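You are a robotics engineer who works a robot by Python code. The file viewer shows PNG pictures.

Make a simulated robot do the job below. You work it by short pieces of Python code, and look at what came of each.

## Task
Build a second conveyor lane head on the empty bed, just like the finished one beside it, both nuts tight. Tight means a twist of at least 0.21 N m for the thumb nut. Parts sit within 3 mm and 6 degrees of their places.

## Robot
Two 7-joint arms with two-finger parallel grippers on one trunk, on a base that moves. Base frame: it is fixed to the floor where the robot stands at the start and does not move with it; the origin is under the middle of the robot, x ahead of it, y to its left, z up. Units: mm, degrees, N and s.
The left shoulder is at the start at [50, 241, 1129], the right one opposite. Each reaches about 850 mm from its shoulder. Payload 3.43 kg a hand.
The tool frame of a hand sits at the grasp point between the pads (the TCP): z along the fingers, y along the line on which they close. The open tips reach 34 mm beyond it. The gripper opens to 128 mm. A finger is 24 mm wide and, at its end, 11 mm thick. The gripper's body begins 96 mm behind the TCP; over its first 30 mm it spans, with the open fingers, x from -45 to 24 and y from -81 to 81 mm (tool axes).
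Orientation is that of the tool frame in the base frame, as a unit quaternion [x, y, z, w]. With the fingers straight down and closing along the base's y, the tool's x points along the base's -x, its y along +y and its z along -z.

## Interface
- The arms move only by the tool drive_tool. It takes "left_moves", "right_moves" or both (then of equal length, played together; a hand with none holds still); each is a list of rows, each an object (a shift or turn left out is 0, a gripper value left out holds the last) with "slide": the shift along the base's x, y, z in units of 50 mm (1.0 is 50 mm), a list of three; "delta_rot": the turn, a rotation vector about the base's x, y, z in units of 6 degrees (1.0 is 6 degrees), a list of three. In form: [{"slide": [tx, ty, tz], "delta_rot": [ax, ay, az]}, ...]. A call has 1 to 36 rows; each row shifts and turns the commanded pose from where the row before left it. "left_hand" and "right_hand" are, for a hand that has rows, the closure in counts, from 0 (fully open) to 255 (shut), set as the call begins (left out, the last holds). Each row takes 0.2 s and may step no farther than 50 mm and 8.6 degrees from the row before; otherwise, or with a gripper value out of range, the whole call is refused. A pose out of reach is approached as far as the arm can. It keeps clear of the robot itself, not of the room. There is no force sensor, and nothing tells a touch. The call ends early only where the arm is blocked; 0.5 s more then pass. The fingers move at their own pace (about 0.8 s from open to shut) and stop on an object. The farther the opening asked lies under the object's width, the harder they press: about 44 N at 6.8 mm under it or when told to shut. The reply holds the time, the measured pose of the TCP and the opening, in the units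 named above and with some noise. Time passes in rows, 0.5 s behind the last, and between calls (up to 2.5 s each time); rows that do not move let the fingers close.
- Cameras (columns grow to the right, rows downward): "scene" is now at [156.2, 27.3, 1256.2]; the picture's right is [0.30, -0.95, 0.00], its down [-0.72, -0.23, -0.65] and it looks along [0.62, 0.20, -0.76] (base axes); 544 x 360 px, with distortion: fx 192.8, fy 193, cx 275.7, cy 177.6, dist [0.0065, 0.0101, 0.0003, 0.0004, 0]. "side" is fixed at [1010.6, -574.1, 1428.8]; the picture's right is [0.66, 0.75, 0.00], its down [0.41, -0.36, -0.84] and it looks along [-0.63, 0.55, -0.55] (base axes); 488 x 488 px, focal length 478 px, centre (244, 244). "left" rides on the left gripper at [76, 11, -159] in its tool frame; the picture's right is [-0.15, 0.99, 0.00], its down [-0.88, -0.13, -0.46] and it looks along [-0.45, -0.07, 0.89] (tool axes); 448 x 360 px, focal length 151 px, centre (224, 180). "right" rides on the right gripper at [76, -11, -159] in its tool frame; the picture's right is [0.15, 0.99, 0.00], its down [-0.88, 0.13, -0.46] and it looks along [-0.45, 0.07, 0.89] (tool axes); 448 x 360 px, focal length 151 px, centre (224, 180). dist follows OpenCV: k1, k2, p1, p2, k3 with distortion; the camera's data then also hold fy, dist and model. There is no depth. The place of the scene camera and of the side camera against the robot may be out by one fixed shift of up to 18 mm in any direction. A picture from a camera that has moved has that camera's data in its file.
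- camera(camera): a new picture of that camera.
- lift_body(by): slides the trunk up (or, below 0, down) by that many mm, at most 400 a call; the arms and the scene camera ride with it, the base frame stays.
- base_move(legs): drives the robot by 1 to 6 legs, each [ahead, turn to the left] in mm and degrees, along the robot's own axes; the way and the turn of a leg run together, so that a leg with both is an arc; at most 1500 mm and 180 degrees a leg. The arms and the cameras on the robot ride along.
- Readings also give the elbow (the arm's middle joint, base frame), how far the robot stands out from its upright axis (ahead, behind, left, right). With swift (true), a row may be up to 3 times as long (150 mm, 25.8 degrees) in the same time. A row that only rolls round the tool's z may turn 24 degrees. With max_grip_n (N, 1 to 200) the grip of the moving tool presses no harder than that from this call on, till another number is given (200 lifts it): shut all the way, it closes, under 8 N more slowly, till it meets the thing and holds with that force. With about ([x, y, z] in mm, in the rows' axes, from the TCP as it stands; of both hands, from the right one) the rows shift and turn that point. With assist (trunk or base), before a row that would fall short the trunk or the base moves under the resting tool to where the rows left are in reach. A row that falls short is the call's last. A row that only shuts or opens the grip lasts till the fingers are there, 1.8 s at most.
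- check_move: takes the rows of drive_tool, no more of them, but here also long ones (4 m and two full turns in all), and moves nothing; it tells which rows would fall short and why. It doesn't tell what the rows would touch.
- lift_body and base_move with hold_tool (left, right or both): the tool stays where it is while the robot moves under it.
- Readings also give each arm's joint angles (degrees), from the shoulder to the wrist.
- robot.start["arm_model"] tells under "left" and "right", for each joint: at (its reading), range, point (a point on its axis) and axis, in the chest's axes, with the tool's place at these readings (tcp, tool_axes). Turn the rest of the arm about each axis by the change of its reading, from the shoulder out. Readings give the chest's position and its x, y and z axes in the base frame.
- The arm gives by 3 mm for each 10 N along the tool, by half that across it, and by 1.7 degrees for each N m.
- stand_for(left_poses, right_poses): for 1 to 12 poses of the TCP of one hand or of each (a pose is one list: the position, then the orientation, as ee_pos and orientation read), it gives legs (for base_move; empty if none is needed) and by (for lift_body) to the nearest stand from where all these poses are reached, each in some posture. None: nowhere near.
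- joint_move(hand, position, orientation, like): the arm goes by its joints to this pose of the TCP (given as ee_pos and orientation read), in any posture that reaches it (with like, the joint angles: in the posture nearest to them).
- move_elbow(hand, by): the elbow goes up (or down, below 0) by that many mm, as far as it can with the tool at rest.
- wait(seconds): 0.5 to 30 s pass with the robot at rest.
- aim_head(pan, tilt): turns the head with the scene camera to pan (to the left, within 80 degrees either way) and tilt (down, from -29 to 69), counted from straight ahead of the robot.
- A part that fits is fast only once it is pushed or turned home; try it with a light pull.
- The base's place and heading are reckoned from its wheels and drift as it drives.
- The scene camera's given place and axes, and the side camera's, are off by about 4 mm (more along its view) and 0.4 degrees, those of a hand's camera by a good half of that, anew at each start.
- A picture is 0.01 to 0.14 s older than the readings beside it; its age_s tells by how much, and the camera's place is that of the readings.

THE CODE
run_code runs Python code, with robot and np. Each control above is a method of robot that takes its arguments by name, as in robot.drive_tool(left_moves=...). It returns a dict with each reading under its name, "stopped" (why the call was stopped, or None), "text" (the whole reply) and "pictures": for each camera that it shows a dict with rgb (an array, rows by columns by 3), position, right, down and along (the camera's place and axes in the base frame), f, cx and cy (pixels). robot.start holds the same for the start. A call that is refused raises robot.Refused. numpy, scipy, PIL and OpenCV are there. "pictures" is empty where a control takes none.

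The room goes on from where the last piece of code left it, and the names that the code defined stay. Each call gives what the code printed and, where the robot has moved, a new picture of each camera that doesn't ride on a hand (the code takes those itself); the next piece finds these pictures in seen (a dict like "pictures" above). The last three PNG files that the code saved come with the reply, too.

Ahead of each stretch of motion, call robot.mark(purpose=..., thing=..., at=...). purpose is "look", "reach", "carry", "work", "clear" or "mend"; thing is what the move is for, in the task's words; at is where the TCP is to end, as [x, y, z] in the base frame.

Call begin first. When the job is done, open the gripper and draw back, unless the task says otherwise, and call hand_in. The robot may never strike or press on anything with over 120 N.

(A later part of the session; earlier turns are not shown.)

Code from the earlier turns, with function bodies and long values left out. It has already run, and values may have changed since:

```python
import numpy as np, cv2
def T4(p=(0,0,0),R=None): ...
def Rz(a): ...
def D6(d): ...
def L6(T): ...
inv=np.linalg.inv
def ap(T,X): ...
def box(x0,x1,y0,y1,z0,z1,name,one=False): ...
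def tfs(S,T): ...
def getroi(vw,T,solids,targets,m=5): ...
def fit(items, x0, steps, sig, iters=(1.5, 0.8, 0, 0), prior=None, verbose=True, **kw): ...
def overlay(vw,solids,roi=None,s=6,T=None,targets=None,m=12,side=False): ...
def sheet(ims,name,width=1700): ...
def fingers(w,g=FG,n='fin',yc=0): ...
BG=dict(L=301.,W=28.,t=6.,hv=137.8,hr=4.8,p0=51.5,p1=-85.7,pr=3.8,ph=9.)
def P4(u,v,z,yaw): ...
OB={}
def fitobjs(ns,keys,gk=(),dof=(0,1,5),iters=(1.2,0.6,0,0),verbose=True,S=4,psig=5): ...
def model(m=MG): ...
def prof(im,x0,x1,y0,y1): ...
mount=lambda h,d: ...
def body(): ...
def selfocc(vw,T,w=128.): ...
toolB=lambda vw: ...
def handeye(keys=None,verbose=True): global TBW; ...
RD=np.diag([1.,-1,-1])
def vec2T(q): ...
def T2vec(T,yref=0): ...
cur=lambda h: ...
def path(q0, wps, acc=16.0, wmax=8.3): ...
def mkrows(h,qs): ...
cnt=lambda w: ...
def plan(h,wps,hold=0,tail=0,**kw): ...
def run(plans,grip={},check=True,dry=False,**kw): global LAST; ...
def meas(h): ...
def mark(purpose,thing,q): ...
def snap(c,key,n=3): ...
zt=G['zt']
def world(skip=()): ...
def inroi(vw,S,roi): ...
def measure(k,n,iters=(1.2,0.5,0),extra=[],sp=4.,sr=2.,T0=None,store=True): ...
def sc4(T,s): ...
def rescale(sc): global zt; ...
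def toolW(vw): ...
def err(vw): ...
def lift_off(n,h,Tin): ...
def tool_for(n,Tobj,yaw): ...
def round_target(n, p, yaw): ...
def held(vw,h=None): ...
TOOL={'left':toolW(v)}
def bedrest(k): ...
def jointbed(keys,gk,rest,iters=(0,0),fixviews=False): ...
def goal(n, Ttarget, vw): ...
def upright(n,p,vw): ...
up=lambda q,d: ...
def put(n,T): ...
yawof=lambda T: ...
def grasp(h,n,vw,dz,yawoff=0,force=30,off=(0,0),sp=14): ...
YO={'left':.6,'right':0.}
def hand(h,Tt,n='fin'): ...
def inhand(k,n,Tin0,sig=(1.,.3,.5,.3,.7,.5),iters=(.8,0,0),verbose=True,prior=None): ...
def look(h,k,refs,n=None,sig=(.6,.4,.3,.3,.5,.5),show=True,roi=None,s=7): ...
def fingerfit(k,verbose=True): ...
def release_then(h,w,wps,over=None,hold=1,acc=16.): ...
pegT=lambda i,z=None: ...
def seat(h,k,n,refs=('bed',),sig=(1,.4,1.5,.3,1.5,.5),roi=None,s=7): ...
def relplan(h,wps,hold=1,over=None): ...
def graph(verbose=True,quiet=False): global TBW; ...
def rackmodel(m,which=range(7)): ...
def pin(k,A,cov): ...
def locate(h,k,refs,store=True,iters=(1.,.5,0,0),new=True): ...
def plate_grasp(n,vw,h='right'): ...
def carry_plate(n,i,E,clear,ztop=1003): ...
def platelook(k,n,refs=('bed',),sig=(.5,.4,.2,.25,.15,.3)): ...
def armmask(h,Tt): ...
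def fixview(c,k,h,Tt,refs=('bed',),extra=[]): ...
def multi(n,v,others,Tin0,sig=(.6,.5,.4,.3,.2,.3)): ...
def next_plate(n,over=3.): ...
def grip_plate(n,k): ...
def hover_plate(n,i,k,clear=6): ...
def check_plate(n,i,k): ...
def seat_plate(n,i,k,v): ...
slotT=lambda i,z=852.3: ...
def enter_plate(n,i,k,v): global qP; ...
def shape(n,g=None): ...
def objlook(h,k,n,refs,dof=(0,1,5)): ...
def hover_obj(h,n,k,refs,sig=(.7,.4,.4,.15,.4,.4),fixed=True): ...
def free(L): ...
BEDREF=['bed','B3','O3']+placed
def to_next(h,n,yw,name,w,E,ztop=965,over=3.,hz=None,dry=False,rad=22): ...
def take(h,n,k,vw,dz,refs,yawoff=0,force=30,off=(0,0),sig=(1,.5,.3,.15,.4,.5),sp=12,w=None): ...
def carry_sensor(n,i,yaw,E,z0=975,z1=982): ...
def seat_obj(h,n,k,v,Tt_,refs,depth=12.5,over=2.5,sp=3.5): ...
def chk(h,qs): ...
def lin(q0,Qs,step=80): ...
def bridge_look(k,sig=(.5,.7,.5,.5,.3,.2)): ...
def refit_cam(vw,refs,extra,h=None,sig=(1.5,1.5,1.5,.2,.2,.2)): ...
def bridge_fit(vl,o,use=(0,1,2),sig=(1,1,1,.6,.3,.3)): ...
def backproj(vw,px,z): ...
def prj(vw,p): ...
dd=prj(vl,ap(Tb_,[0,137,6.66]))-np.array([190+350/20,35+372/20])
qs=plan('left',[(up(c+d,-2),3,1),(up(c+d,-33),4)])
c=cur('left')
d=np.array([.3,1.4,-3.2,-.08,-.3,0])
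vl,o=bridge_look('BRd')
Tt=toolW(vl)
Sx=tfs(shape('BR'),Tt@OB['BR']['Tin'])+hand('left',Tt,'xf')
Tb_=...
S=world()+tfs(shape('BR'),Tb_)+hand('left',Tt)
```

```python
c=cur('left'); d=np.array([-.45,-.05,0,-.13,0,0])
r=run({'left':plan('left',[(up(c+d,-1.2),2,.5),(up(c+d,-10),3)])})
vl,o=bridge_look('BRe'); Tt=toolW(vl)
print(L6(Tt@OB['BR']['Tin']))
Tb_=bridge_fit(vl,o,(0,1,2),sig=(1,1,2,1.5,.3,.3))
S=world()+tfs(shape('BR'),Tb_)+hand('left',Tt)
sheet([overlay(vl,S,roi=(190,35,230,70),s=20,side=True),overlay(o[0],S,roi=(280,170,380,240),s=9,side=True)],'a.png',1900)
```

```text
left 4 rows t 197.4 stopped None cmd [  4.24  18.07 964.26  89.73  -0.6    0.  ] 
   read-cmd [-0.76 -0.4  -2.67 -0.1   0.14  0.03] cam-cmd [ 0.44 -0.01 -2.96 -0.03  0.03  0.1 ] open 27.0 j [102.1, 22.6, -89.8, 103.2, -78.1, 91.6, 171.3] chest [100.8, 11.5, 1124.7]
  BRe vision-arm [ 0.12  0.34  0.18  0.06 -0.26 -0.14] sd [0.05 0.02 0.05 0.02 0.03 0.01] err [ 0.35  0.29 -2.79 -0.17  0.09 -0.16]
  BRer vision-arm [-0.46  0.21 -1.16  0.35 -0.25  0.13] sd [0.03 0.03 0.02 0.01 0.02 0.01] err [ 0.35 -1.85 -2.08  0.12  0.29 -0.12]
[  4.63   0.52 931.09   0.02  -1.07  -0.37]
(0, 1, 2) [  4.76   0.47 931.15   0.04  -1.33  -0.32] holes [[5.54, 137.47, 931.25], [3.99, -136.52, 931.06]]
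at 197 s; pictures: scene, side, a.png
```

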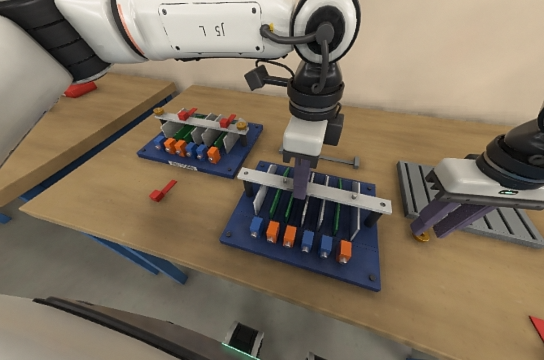

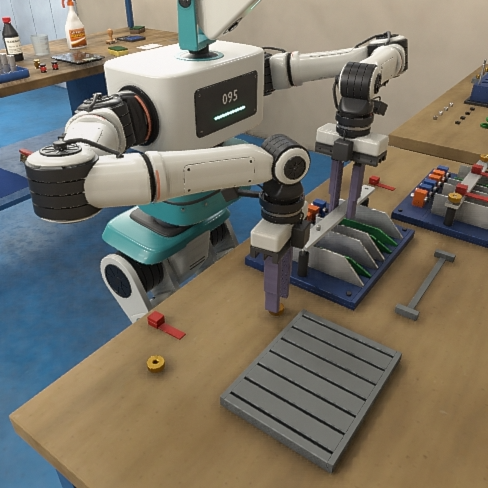

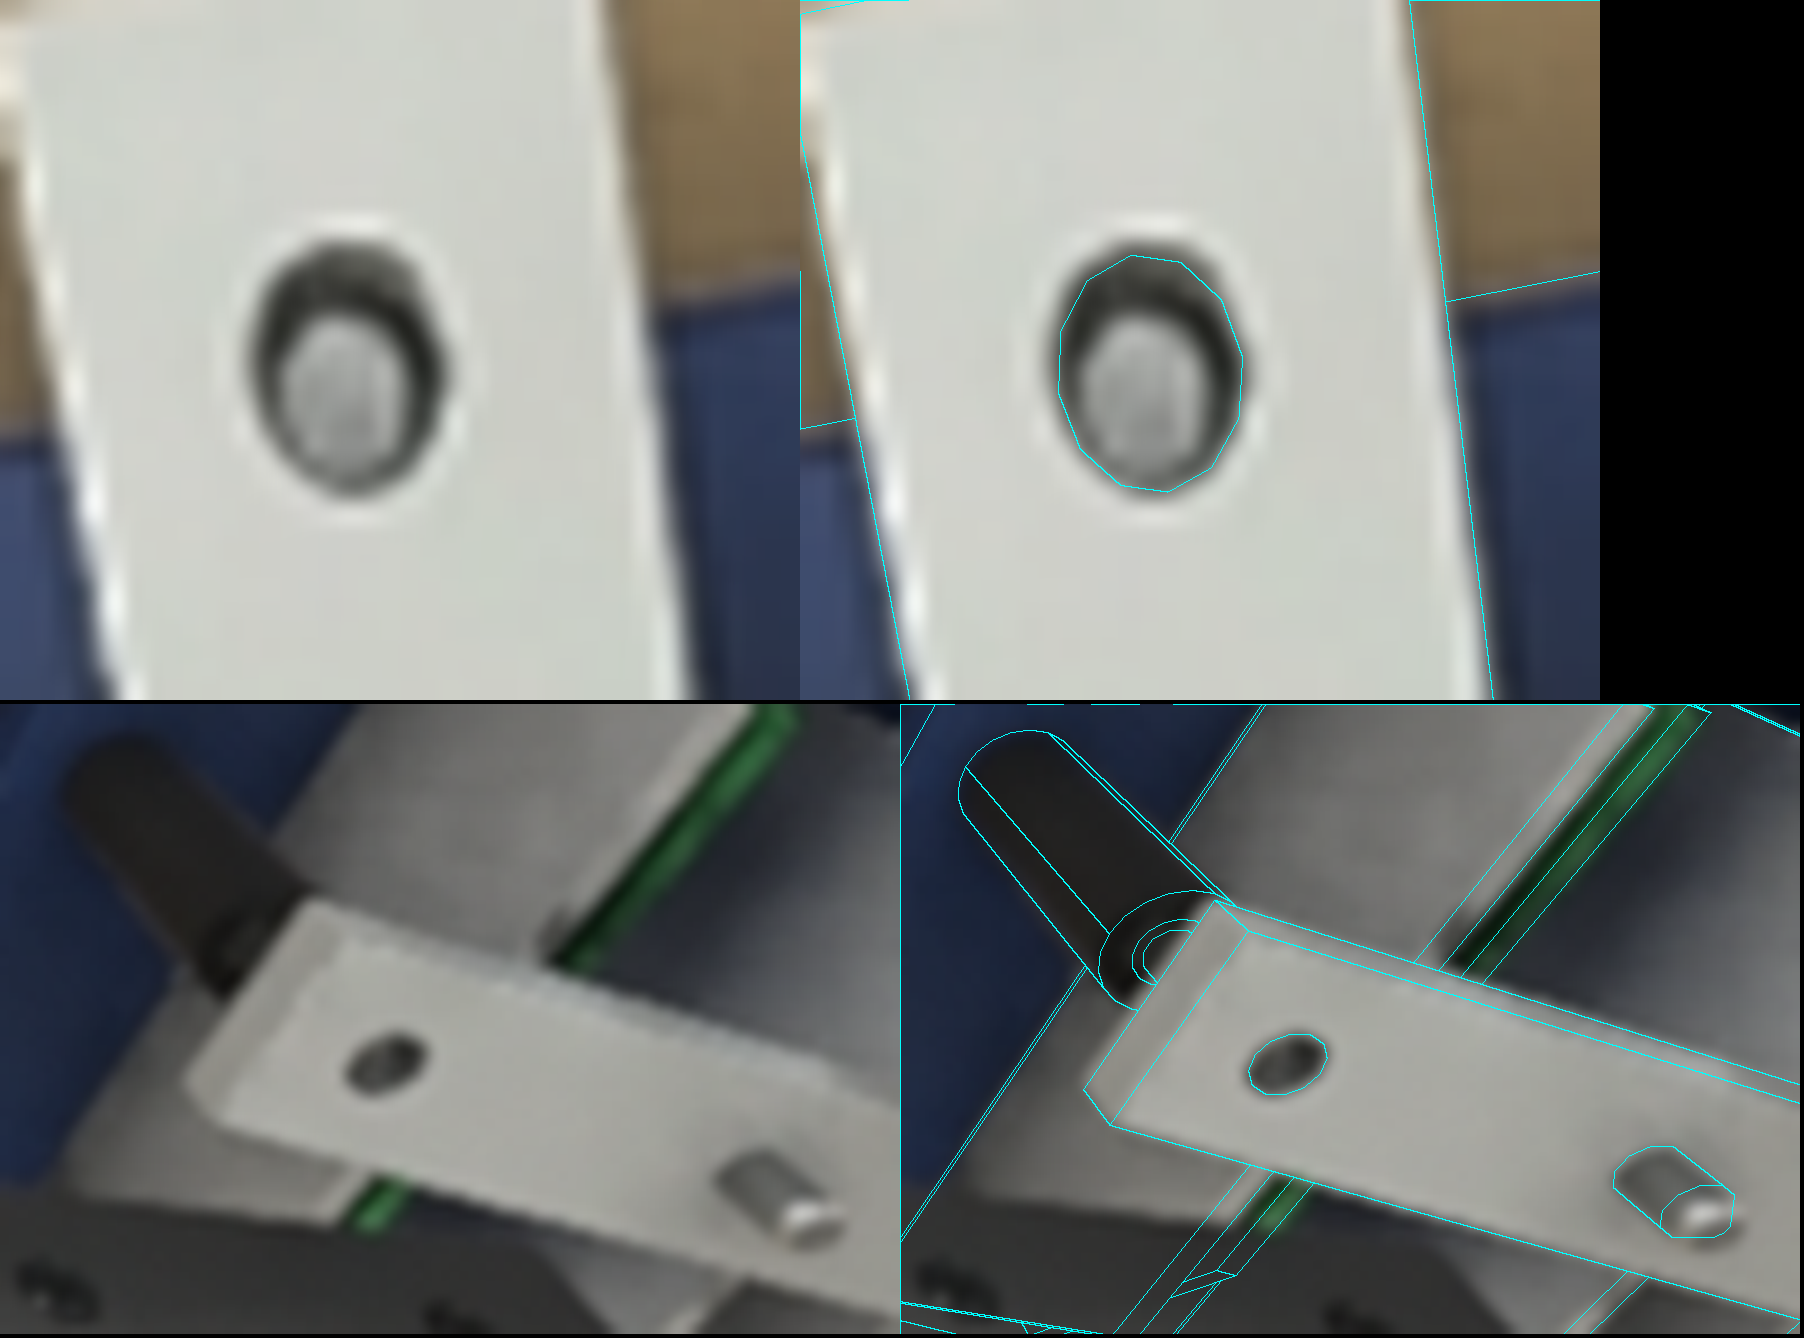

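```python
c=cur('left'); d=np.array([0,-.3,0,.17,0,0])
pl=plan('left',[(up(c+d,-3),3,1),(up(c+d,-19),4)])
vr=o[0]; Er=err(vr); T=OB['NA']['T']; yw=T2vec(toolW(vr),190)[3]
p=T[:3,3]-(Rz(yw)@RD)@[0,YO['right'],0]; tgt=np.array([p[0],p[1],zt+3.5+34,yw,0,0]); Er[4:]*=.5; print(tgt,Er)
cr=cur('right'); pr=plan('right',[(np.r_[(tgt-Er)[:2],cr[2]-6,(tgt-Er)[3:]],6,2),(tgt-Er,7)],acc=8)
r=run({'left':pl,'right':pr},grip={'right':42})
vl,o=bridge_look('BRf'); Tt=toolW(vl)
print(L6(Tt@OB['BR']['Tin']), T2vec(toolW(o[0]),190)-tgt)
Tb_=bridge_fit(vl,o,(0,1,2),sig=(1,1,2,1.5,.3,.3))
S=world()+tfs(shape('BR'),Tb_)+hand('left',Tt)+hand('right',toolW(o[0]))
sheet([overlay(vl,S,roi=(170,20,280,130),s=4,side=True),overlay(o[0],S,roi=(190,130,400,240),s=4,side=True),overlay(o[1],S,targets=('BR_',),s=5,side=True,m=8)],'a.png',1900)
```

```text
[  13.47 -243.2   882.92  190.12    0.      0.  ] [ 0.35 -1.85 -2.08  0.12  0.15 -0.06]
left 6 rows t 199.4 stopped None cmd [  4.24  17.77 945.26  89.9   -0.6   -0.  ] 
   read-cmd [ 0.43 -0.69  8.13 -0.27  0.1  -0.29] cam-cmd [ 0.68  0.41  6.51 -0.22  0.19 -0.47] open 27.0 j [101.1, 22.7, -90.5, 103.6, -79.4, 90.8, 171.5] chest [99.3, 10.8, 1124.6]
right 6 rows t 199.4 stopped None cmd [  13.12 -241.35  885.    190.     -0.15    0.06] 
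   read-cmd [ 1.04 -1.48  0.39 -0.02  0.1   0.  ] cam-cmd [ 0.09 -1.7  -0.96 -0.02  0.16 -0.09] open 41.8 j [97.8, 50.6, -99.5, 113.3, -86.8, 84.8, -128.6] chest [99.3, 10.8, 1124.6]
  BRf vision-arm [-0.37  0.34  0.61 -0.03 -0.07 -0.09] sd [0.04 0.02 0.04 0.02 0.02 0.01] err [ 0.25  0.77  7.13 -0.31  0.16 -0.55]
  BRfr vision-arm [ 0.13 -0.18 -0.27  0.24 -0.21  0.18] sd [0.03 0.03 0.02 0.01 0.03 0.01] err [ 0.06 -2.07 -1.23  0.16  0.4  -0.3 ]
[  4.75   0.74 921.99   0.1   -1.46  -0.35] [-0.29 -0.21  0.85  0.04  0.25 -0.24]
(0, 1, 2) [  4.78   0.77 922.02   0.06  -1.47  -0.33] holes [[5.57, 137.76, 922.18], [3.98, -136.23, 921.86]]
at 199 s; pictures: scene, side, a.png
```

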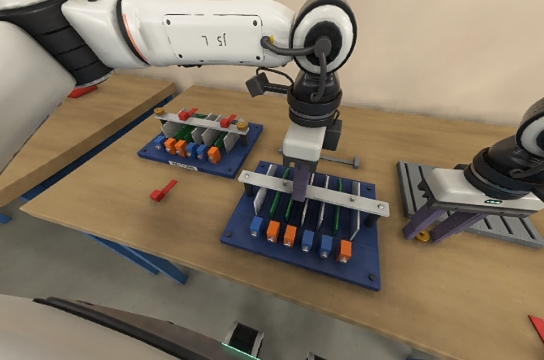

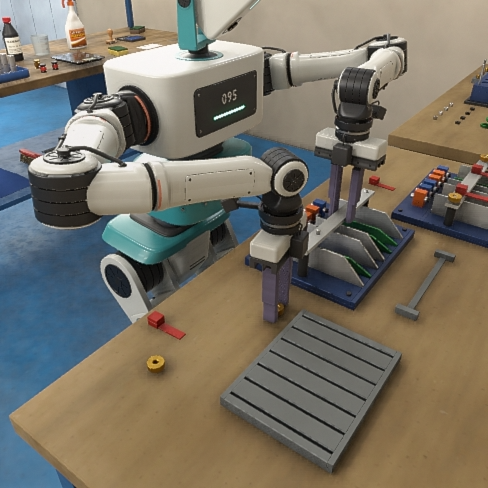

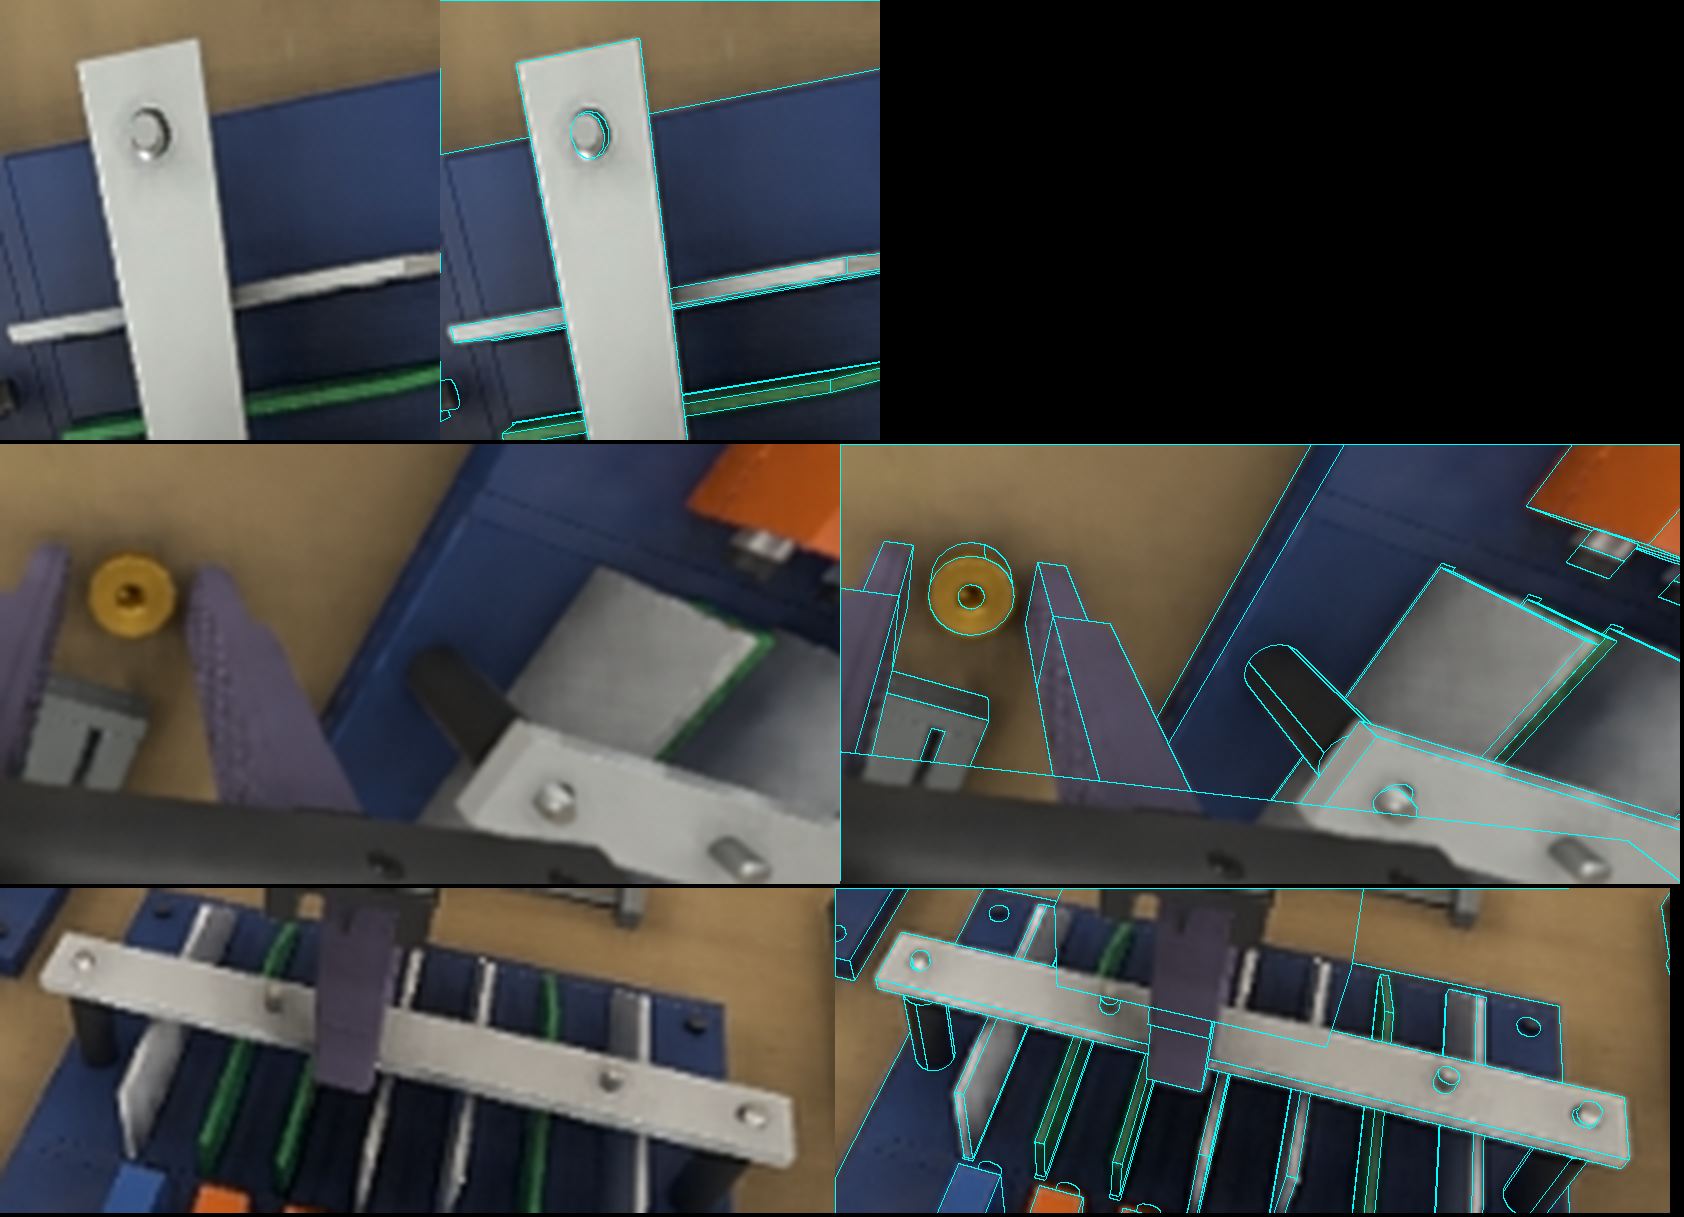

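```python
q=cur('left'); mark('mend','bridge',up(q,2))
c=cur('left'); d=np.array([0.05,-.3,11.3,0,0,0])
r=run({'left':plan('left',[(c+d,8)])})
vl,o=bridge_look('BRg'); Tt=toolW(vl)
print(L6(Tt@OB['BR']['Tin']))
Tb_=bridge_fit(vl,o,(0,1,2),sig=(1,1,2,1.5,.3,.3))
S=world()+tfs(shape('BR'),Tb_)+hand('left',Tt)
sheet([overlay(vl,S,roi=(190,35,230,70),s=20,side=True),overlay(o[0],S,roi=(280,170,400,240),s=7,side=True)],'a.png',1900)
```

```text
left 2 rows t 200.2 stopped None cmd [  4.29  17.47 956.56  89.9   -0.6   -0.  ] 
   read-cmd [ 0.05 -0.93 -2.57 -0.27  0.05 -0.04] cam-cmd [-0.24  0.94 -2.36 -0.24  0.02  0.04] open 27.0 j [101.4, 22.7, -90.2, 103.6, -78.8, 91.1, 171.4] chest [100.9, 11.8, 1124.4]
  BRg vision-arm [ 0.73  0.23  0.63  0.06 -0.26 -0.1 ] sd [0.03 0.02 0.04 0.02 0.02 0.01] err [ 0.29  1.13 -1.74 -0.34  0.08 -0.22]
  BRgr vision-arm [-0.53  0.06 -2.09  0.37 -0.12  0.15] sd [0.03 0.03 0.02 0.01 0.03 0.01] err [ 1.26 -2.06 -1.73  0.13  0.43 -0.11]
[  4.65   0.76 924.45   0.02  -1.13  -0.37]
(0, 1, 2) [  4.79   0.76 924.64  -0.05  -1.2   -0.31] holes [[5.53, 137.76, 924.53], [4.05, -136.24, 924.75]]
at 200 s; pictures: scene, side, a.png
```

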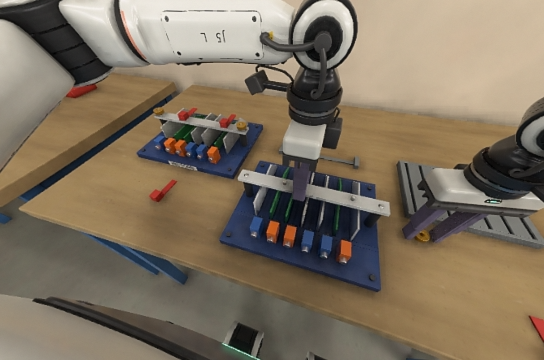

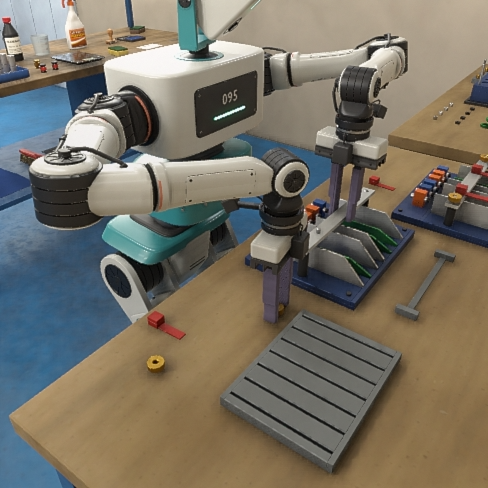

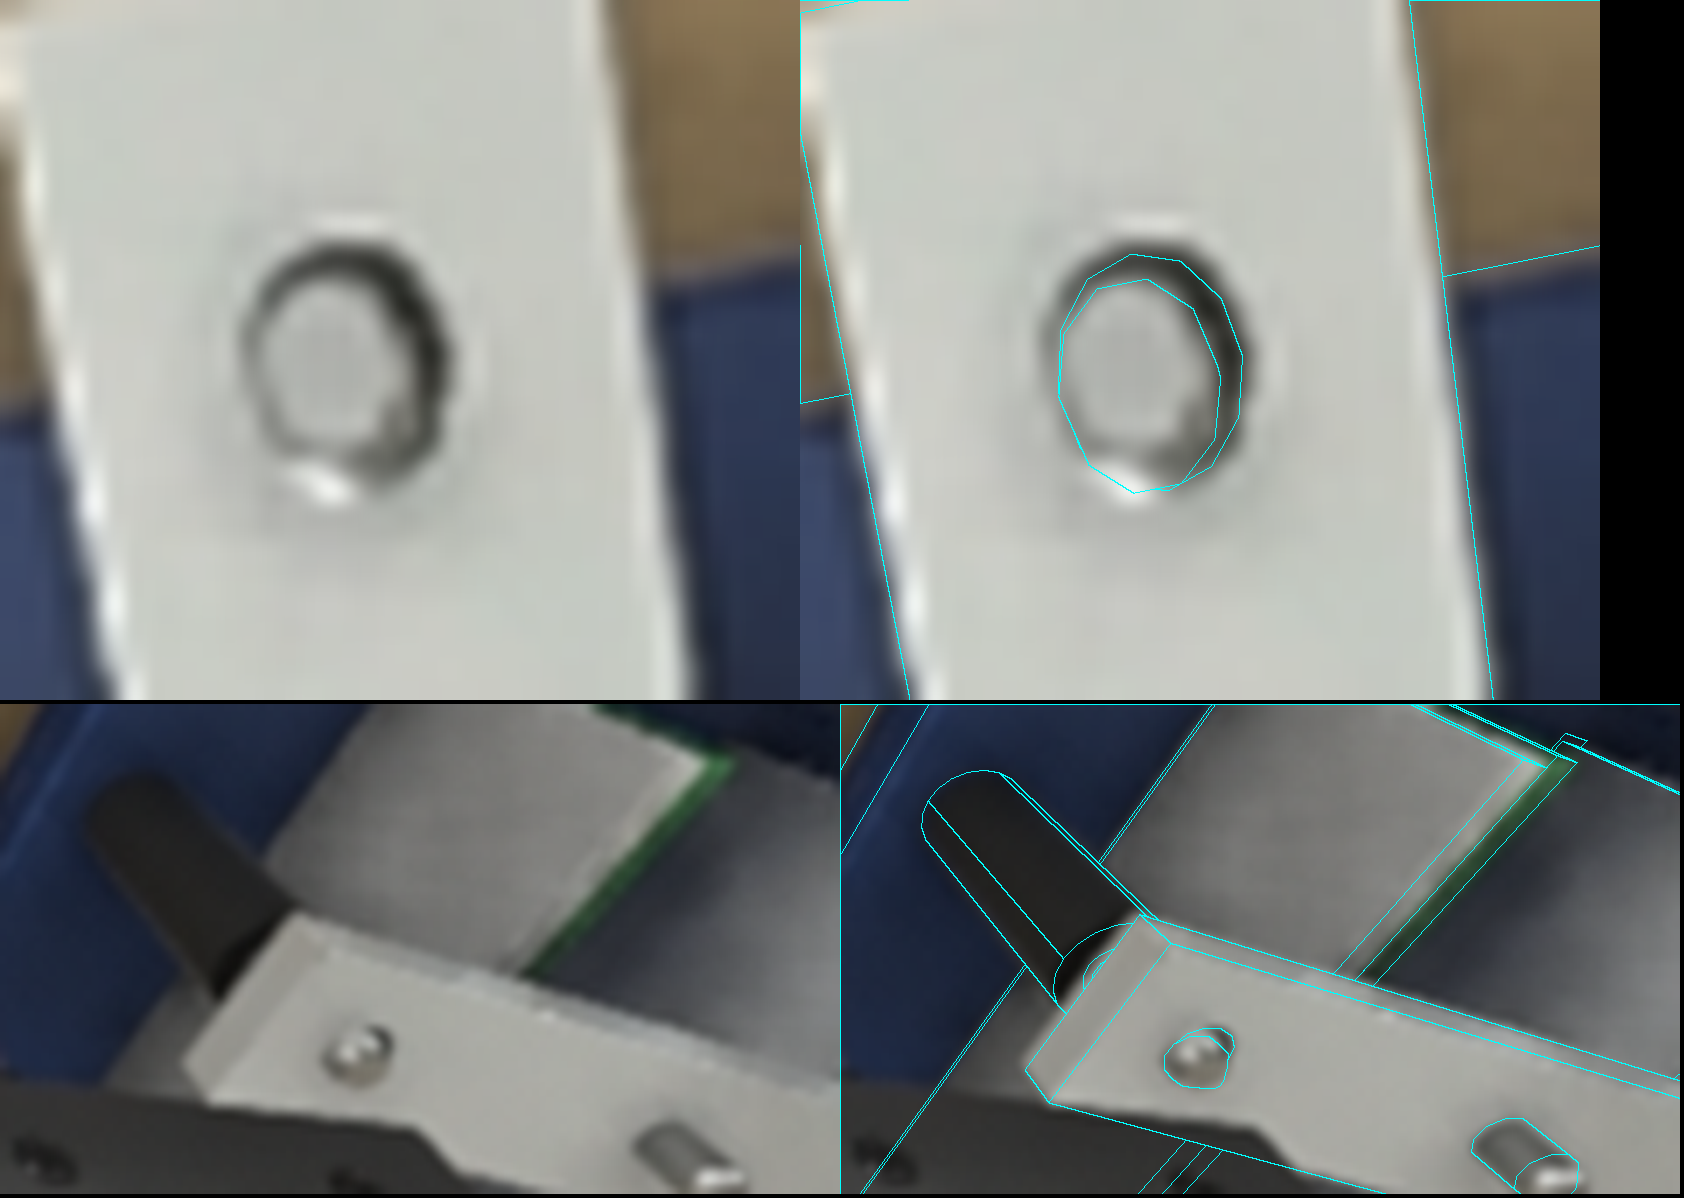

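```python
def bridge_state(k,show=True):
    vl,o=bridge_look(k); Tt=toolW(vl)
    Tb_=bridge_fit(vl,o,(0,1,2),sig=(1,1,2,1.5,.3,.3))
    S=world()+tfs(shape('BR'),Tb_)+hand('left',Tt)
    if show: sheet([overlay(vl,S,roi=(190,35,230,70),s=20,side=True),overlay(o[0],S,roi=(280,150,400,240),s=7,side=True)],'a.png',1900)
    return vl,o,Tb_
c=cur('left'); d=np.array([0.1,-.8,-1.3,.3,0,0])
r=run({'left':[c+d]})
vl,o,Tb_=bridge_state('BRh')
```

```text
left 1 rows t 200.7 stopped None cmd [  4.39  16.67 955.26  90.2   -0.6   -0.  ] 
   read-cmd [-0.79 -0.68 -2.47  0.    0.21 -0.06] cam-cmd [ 0.17  0.43 -1.45 -0.13  0.14 -0.08] open 27.0 j [101.3, 22.5, -90.4, 103.6, -79.0, 91.0, 172.1] chest [101.0, 11.8, 1124.6]
  BRh vision-arm [-0.06  0.38 -0.1   0.07 -0.09 -0.01] sd [0.04 0.02 0.05 0.02 0.03 0.01] err [ 0.03  0.76 -1.55 -0.14  0.21 -0.17]
  BRhr vision-arm [-0.41  0.08 -2.1   0.38 -0.18  0.15] sd [0.03 0.03 0.02 0.01 0.03 0.01] err [ 1.44 -1.94 -1.54  0.15  0.45 -0.17]
(0, 1, 2) [  4.69  -0.29 923.18   0.08  -1.27   0.15] holes [[4.33, 136.71, 923.36], [5.06, -137.29, 922.99]]
at 201 s; pictures: scene, side, a.png
```

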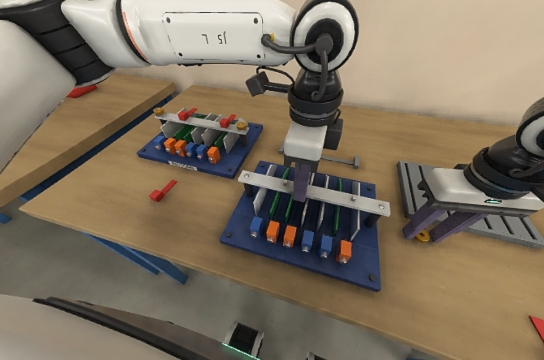

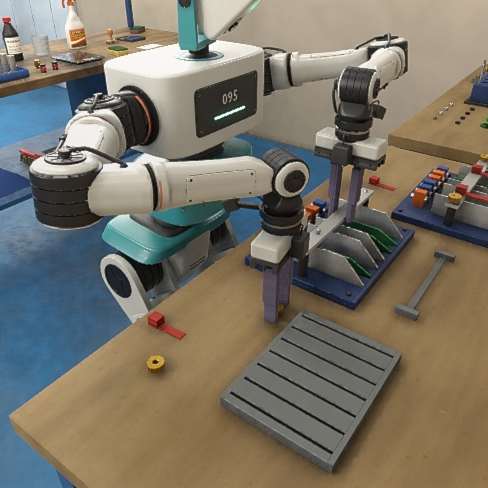

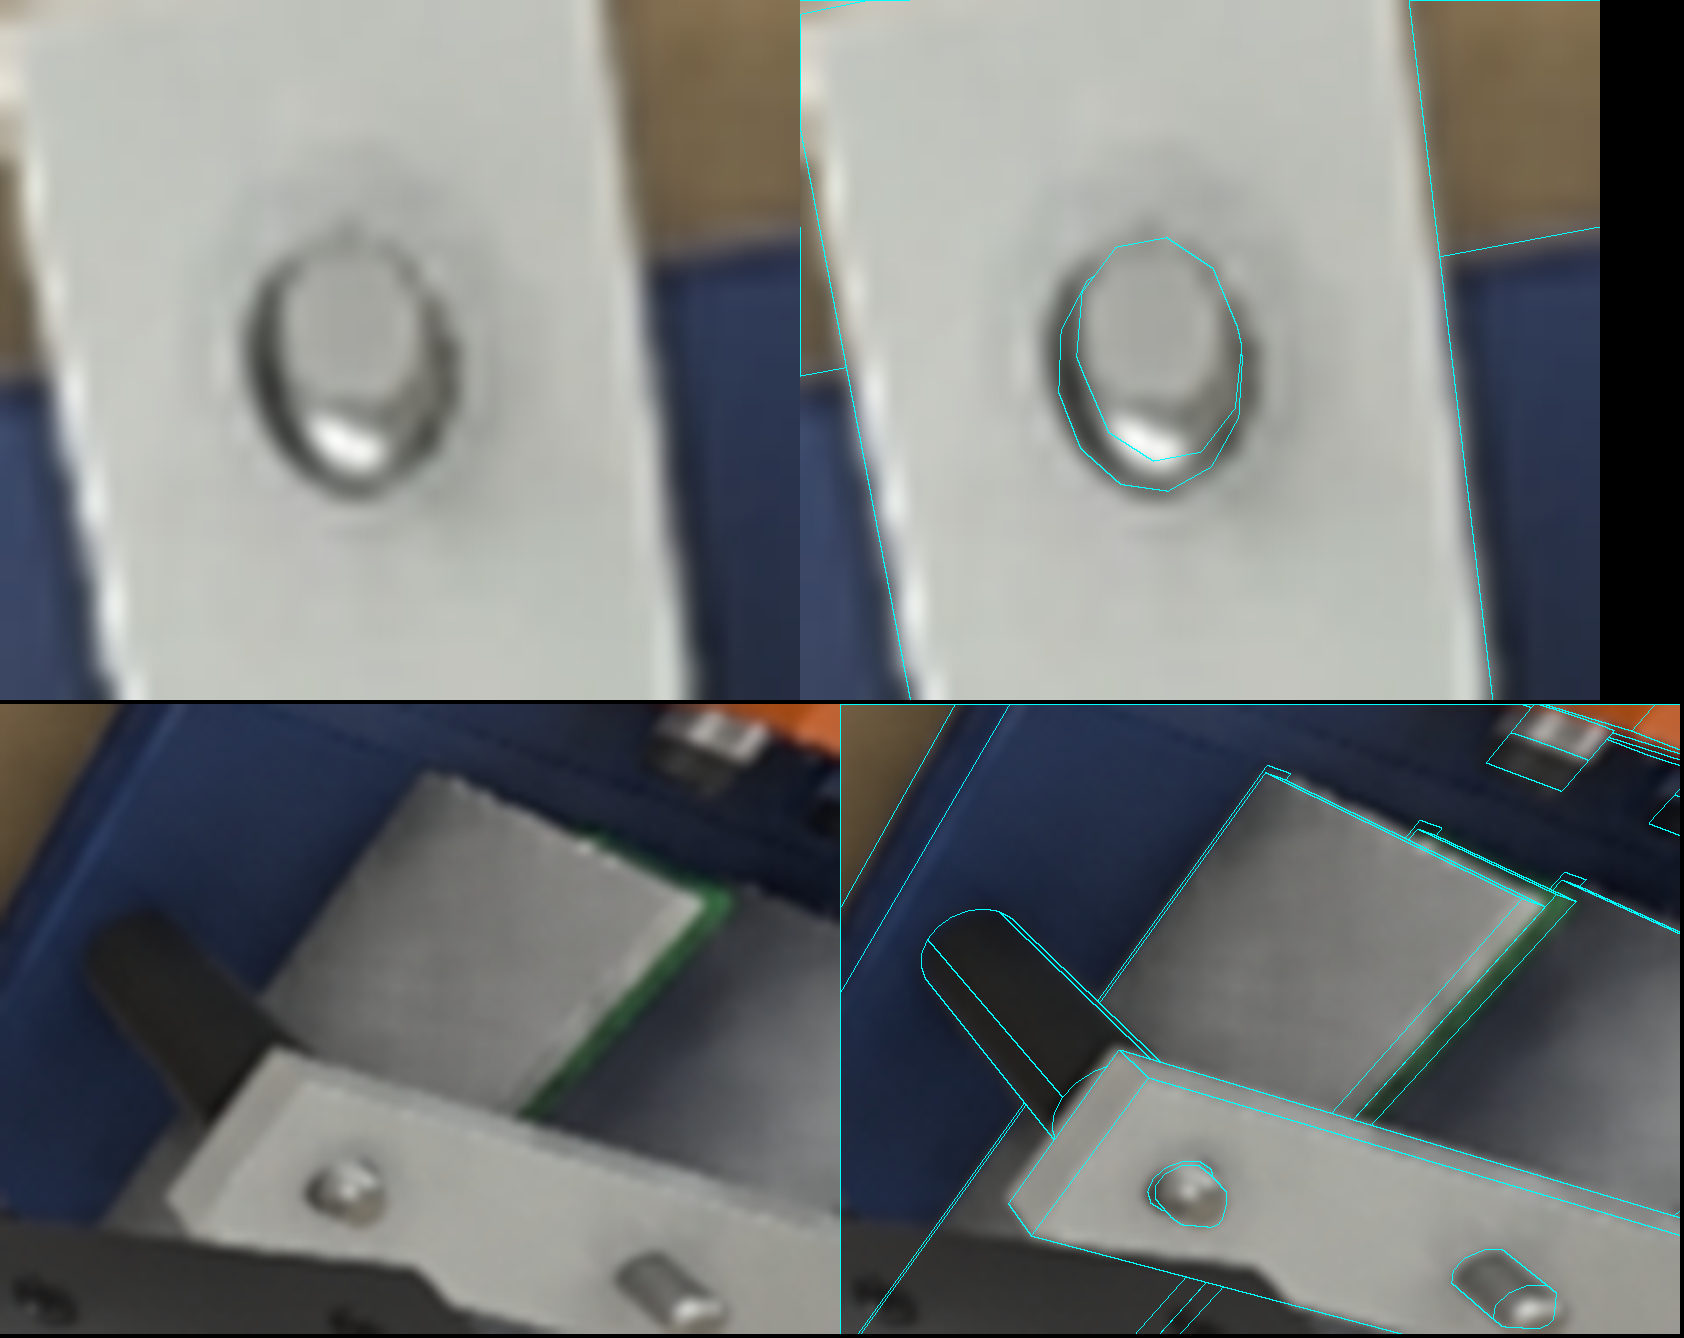

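```python
c=cur('left'); mark('carry','bridge',up(c,-10)); d=np.array([0.15,.15,-5,0,0,0])
r=run({'left':plan('left',[(c+d,3)])})
vl,o,Tb_=bridge_state('BRi')
if Tb_[2,3]<920.3:
    c=cur('left'); r=run({'left':plan('left',[(up(c,913.3-Tb_[2,3]-1.5),3)])})
    vl,o,Tb_=bridge_state('BRj')
```

```text
left 2 rows t 201.5 stopped None cmd [  4.54  16.82 950.26  90.2   -0.6   -0.  ] 
   read-cmd [-0.12  0.11 -2.67  0.    0.21 -0.06] cam-cmd [-0.29 -0.37 -2.74  0.    0.06 -0.09] open 27.0 j [100.8, 22.5, -90.8, 103.8, -79.5, 90.5, 172.2] chest [101.0, 11.9, 1124.6]
  BRi vision-arm [-0.01  1.05  0.33 -0.02 -0.1  -0.14] sd [0.04 0.02 0.04 0.02 0.03 0.01] err [-0.38  0.69 -2.4  -0.14  0.04 -0.19]
  BRir vision-arm [-0.48  0.08 -2.13  0.35 -0.08  0.14] sd [0.03 0.03 0.02 0.01 0.03 0.01] err [ 1.48 -1.92 -1.56  0.14  0.41 -0.07]
(0, 1, 2) [  4.54  -0.42 917.51   0.03  -1.3    0.19] holes [[4.09, 136.58, 917.57], [4.99, -137.42, 917.45]]
left 3 rows t 202.3 stopped None cmd [  4.54  16.82 944.54  90.2   -0.6   -0.  ] 
   read-cmd [-0.82 -1.17 -0.65  0.    0.05 -0.05] cam-cmd [ 0.66  0.05 -1.05 -0.04  0.16 -0.03] open 27.0 j [100.4, 22.6, -91.0, 103.9, -80.0, 90.1, 172.2] chest [100.8, 11.8, 1124.7]
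  BRj vision-arm [-0.67  0.5   0.78  0.03 -0.04 -0.12] sd [0.04 0.02 0.04 0.02 0.03 0.01] err [-0.04  0.53 -0.27 -0.16  0.19 -0.08]
  BRjr vision-arm [-0.48  0.01 -2.14  0.39 -0.15  0.15] sd [0.03 0.03 0.02 0.01 0.03 0.01] err [ 1.35 -2.   -1.46  0.14  0.46 -0.16]
(0, 1, 2) [  4.74  -0.36 913.77   0.03  -1.28   0.13] holes [[4.42, 136.64, 913.85], [5.06, -137.36, 913.7]]
at 202 s; pictures: scene, side, a.png
```

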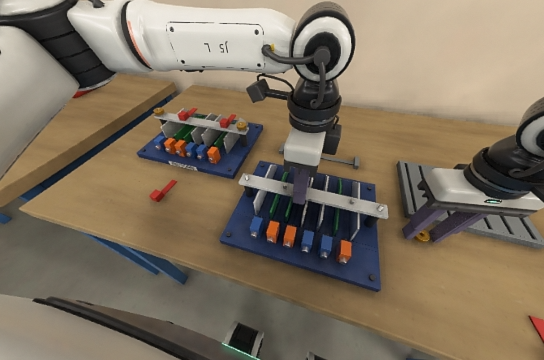

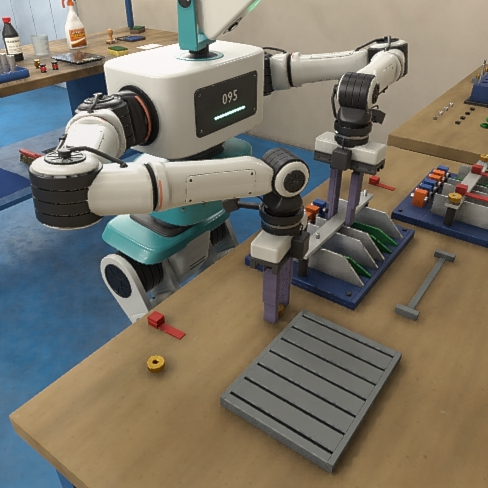

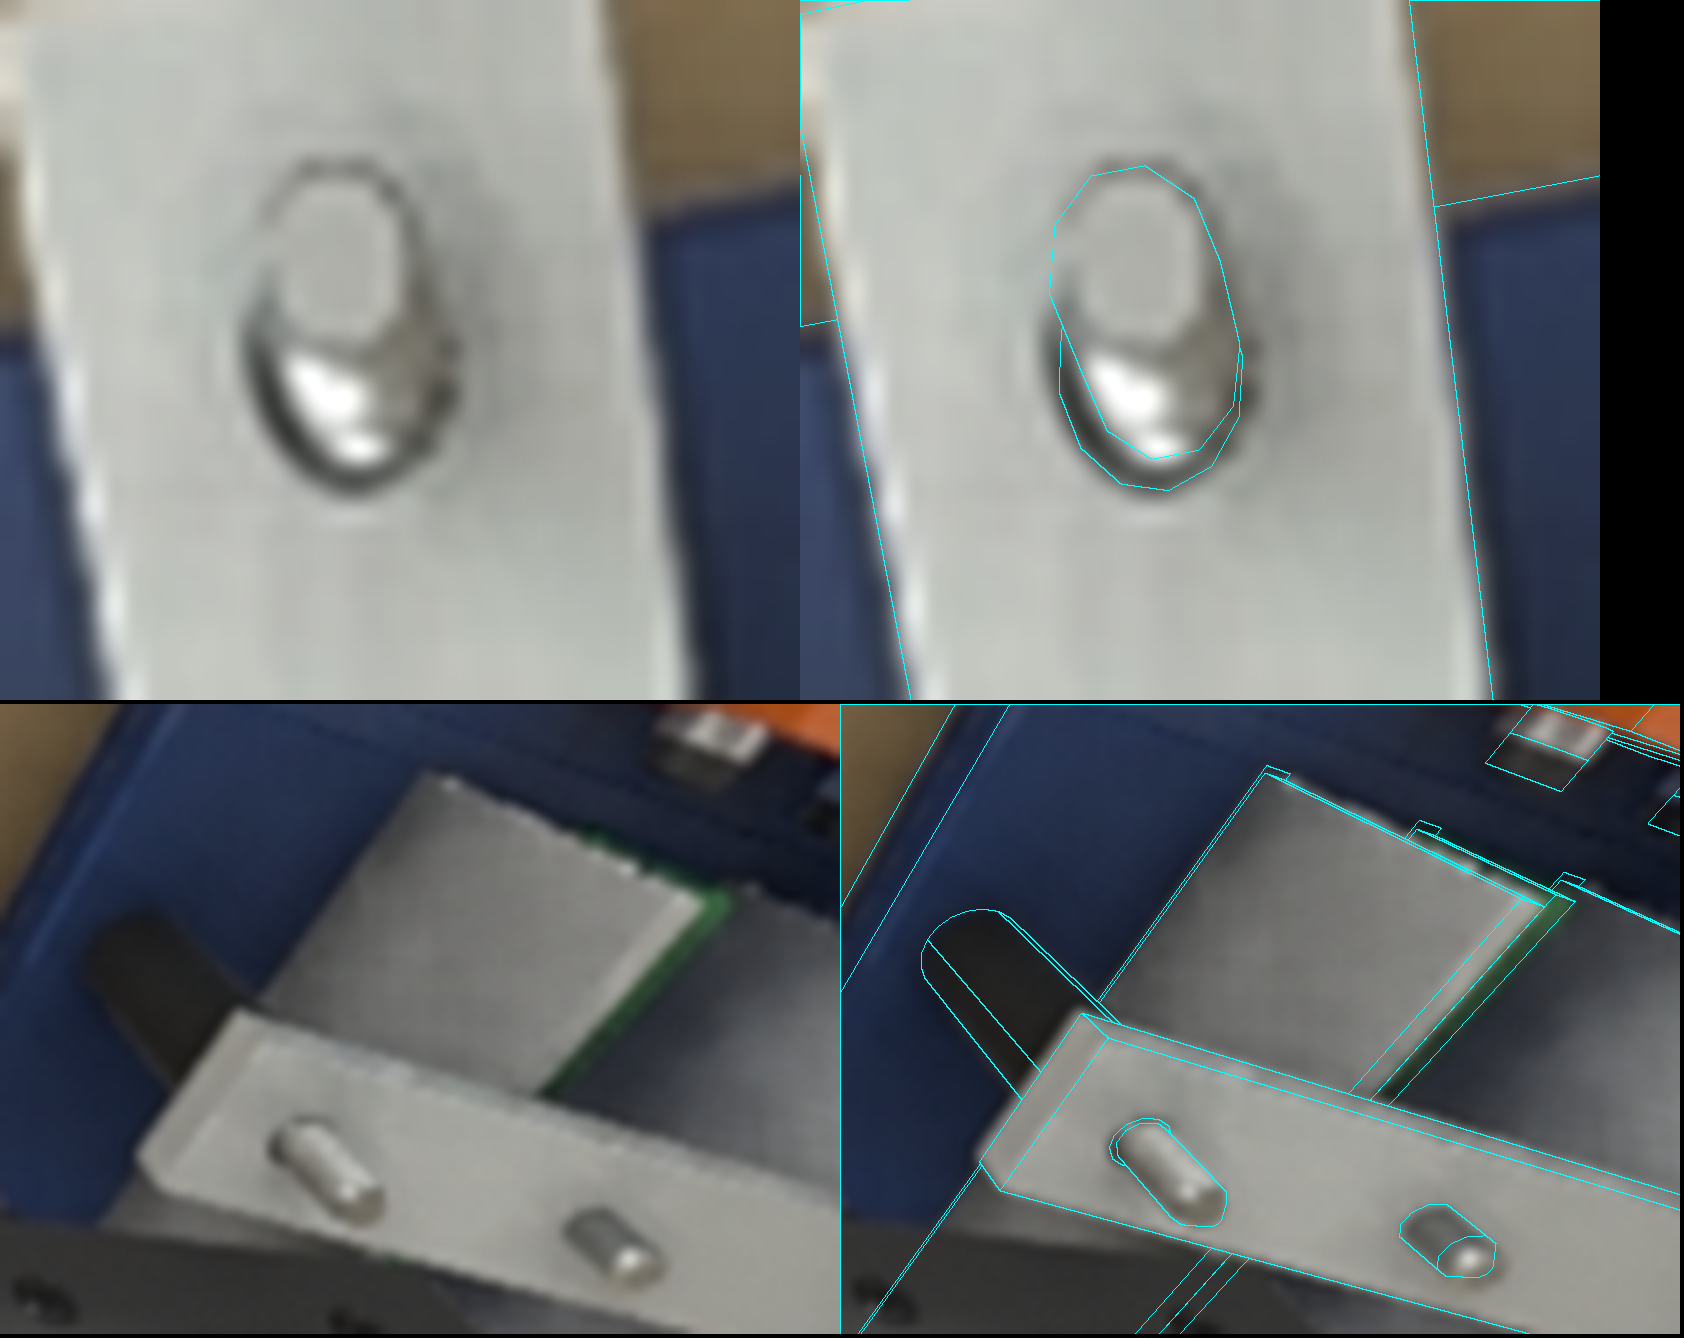

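```python
put('BR',P4(4.75,-.35,913.7,.12)); BEDREF.append('BR')
cl=cur('left'); pf=OB['FL']['T'][:3,3]; EL=np.array([1.5,.3,-1.5,0,0,0])
ql=np.array([pf[0],pf[1],zt+17+12+34,yawof(OB['FL']['T']),0,0])-EL
pl=relplan('left',[(np.r_[cl[:2],995,cl[3]-3,0,0],25,25),(np.r_[ql[:2],992,ql[3]+8,0,0],46,35),(ql,20)],over=2.)
cr=cur('right'); Er=err(o[0]); T=OB['NA']['T']; print(T2vec(toolW(o[0]),190)-tgt)
fitobjs(['NA'],['BRjr'],dof=(0,1),iters=(.8,0,0),psig=2)
print(ap(inv(toolW(o[0])),OB['NA']['T'][:3,3]))
run({'left':pl},dry=True)
```

```text
[ 1.   -0.14  0.63  0.02  0.31 -0.1 ]
NA [  13.6  -242.36  845.4    -0.     -0.     -0.  ] moved [0.23 0.25] sd [0.13 0.12]
[ 0.79  0.93 38.14]
19 rows: every row is in reach
at 202 s; pictures: scene, side
```

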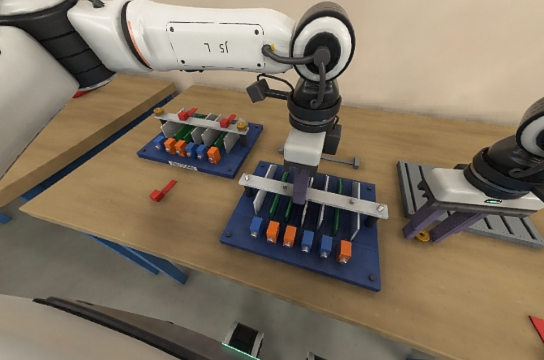

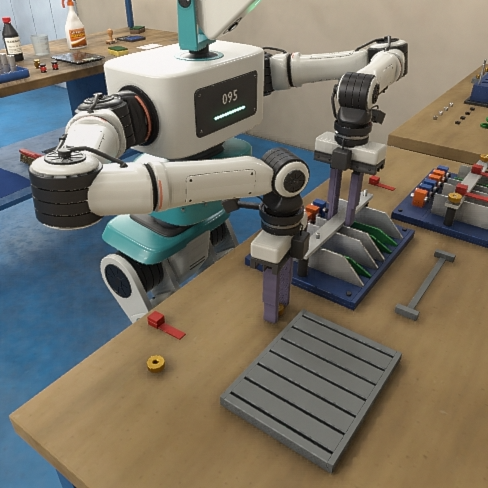

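```python
mark('reach','thumb nut',cr)
c2=cr.copy(); c2[0]-=.7
r=run({'left':pl,'right':[c2]},grip={'left':38,'right':0},max_grip_n=25)
v=locate('right','NAb',BEDREF+['rack'],store=False)
Tin=inv(toolW(v))@OB['NA']['T']; print(Tin[:3,3]); Tin[1,3]=YO['right']
lift_off('NA','right',Tin); Tin=inhand('NAb','NA',Tin,sig=(.7,.7,.3,.15,.15,.01)); OB['NA']['Tin']=Tin; TOOL['right']=toolW(v)
s_=snap('side','NAbd'); S=world()+held(v,'right')+hand('right',toolW(v))
sheet([overlay(v,S,roi=(190,125,265,190),s=12,side=True),overlay(s_,S,targets=('NA_',),s=12,side=True,m=12)],'a.png',1900)
```

```text
left 19 rows t 206.5 stopped None cmd [-60.52 358.92 909.92  -4.36   0.     0.  ] 
   read-cmd [-1.66  1.53 -2.94  0.32 -0.01  0.29] cam-cmd [-0.8   1.13 -1.32  0.21 -0.02  0.3 ] open 38.0 j [88.5, 87.7, -83.4, 124.0, -87.1, 94.4, 33.0] chest [100.7, 11.7, 1124.3]
right 19 rows t 206.5 stopped None cmd [  12.42 -241.35  885.    190.     -0.15    0.06] 
   read-cmd [ 2.06 -1.86 -0.81 -0.02 -0.36 -0.1 ] cam-cmd [ 1.77 -2.14 -0.37  0.02 -0.32 -0.16] open 26.7 j [98.1, 50.4, -99.4, 113.5, -86.9, 85.3, -128.1] chest [100.7, 11.7, 1124.3]
  NAb vision-arm [-0.55  0.55 -1.19  0.36 -0.31  0.11] sd [0.03 0.02 0.02 0.01 0.02 0.01] err [ 0.97 -1.88 -1.56  0.13  0.04 -0.48]
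[-0.1   0.94 38.03]
 fit [-0.4  -0.29  0.    0.   -0.01 -0.  ] sd [0.2  0.15 0.29 0.15 0.15 0.01] last 0.07 [(4.1, 506)]
 in hand NA [ 0.34  0.38 38.03] rot [ -0.58   0.21 169.87]
at 206 s; pictures: scene, side, a.png
```

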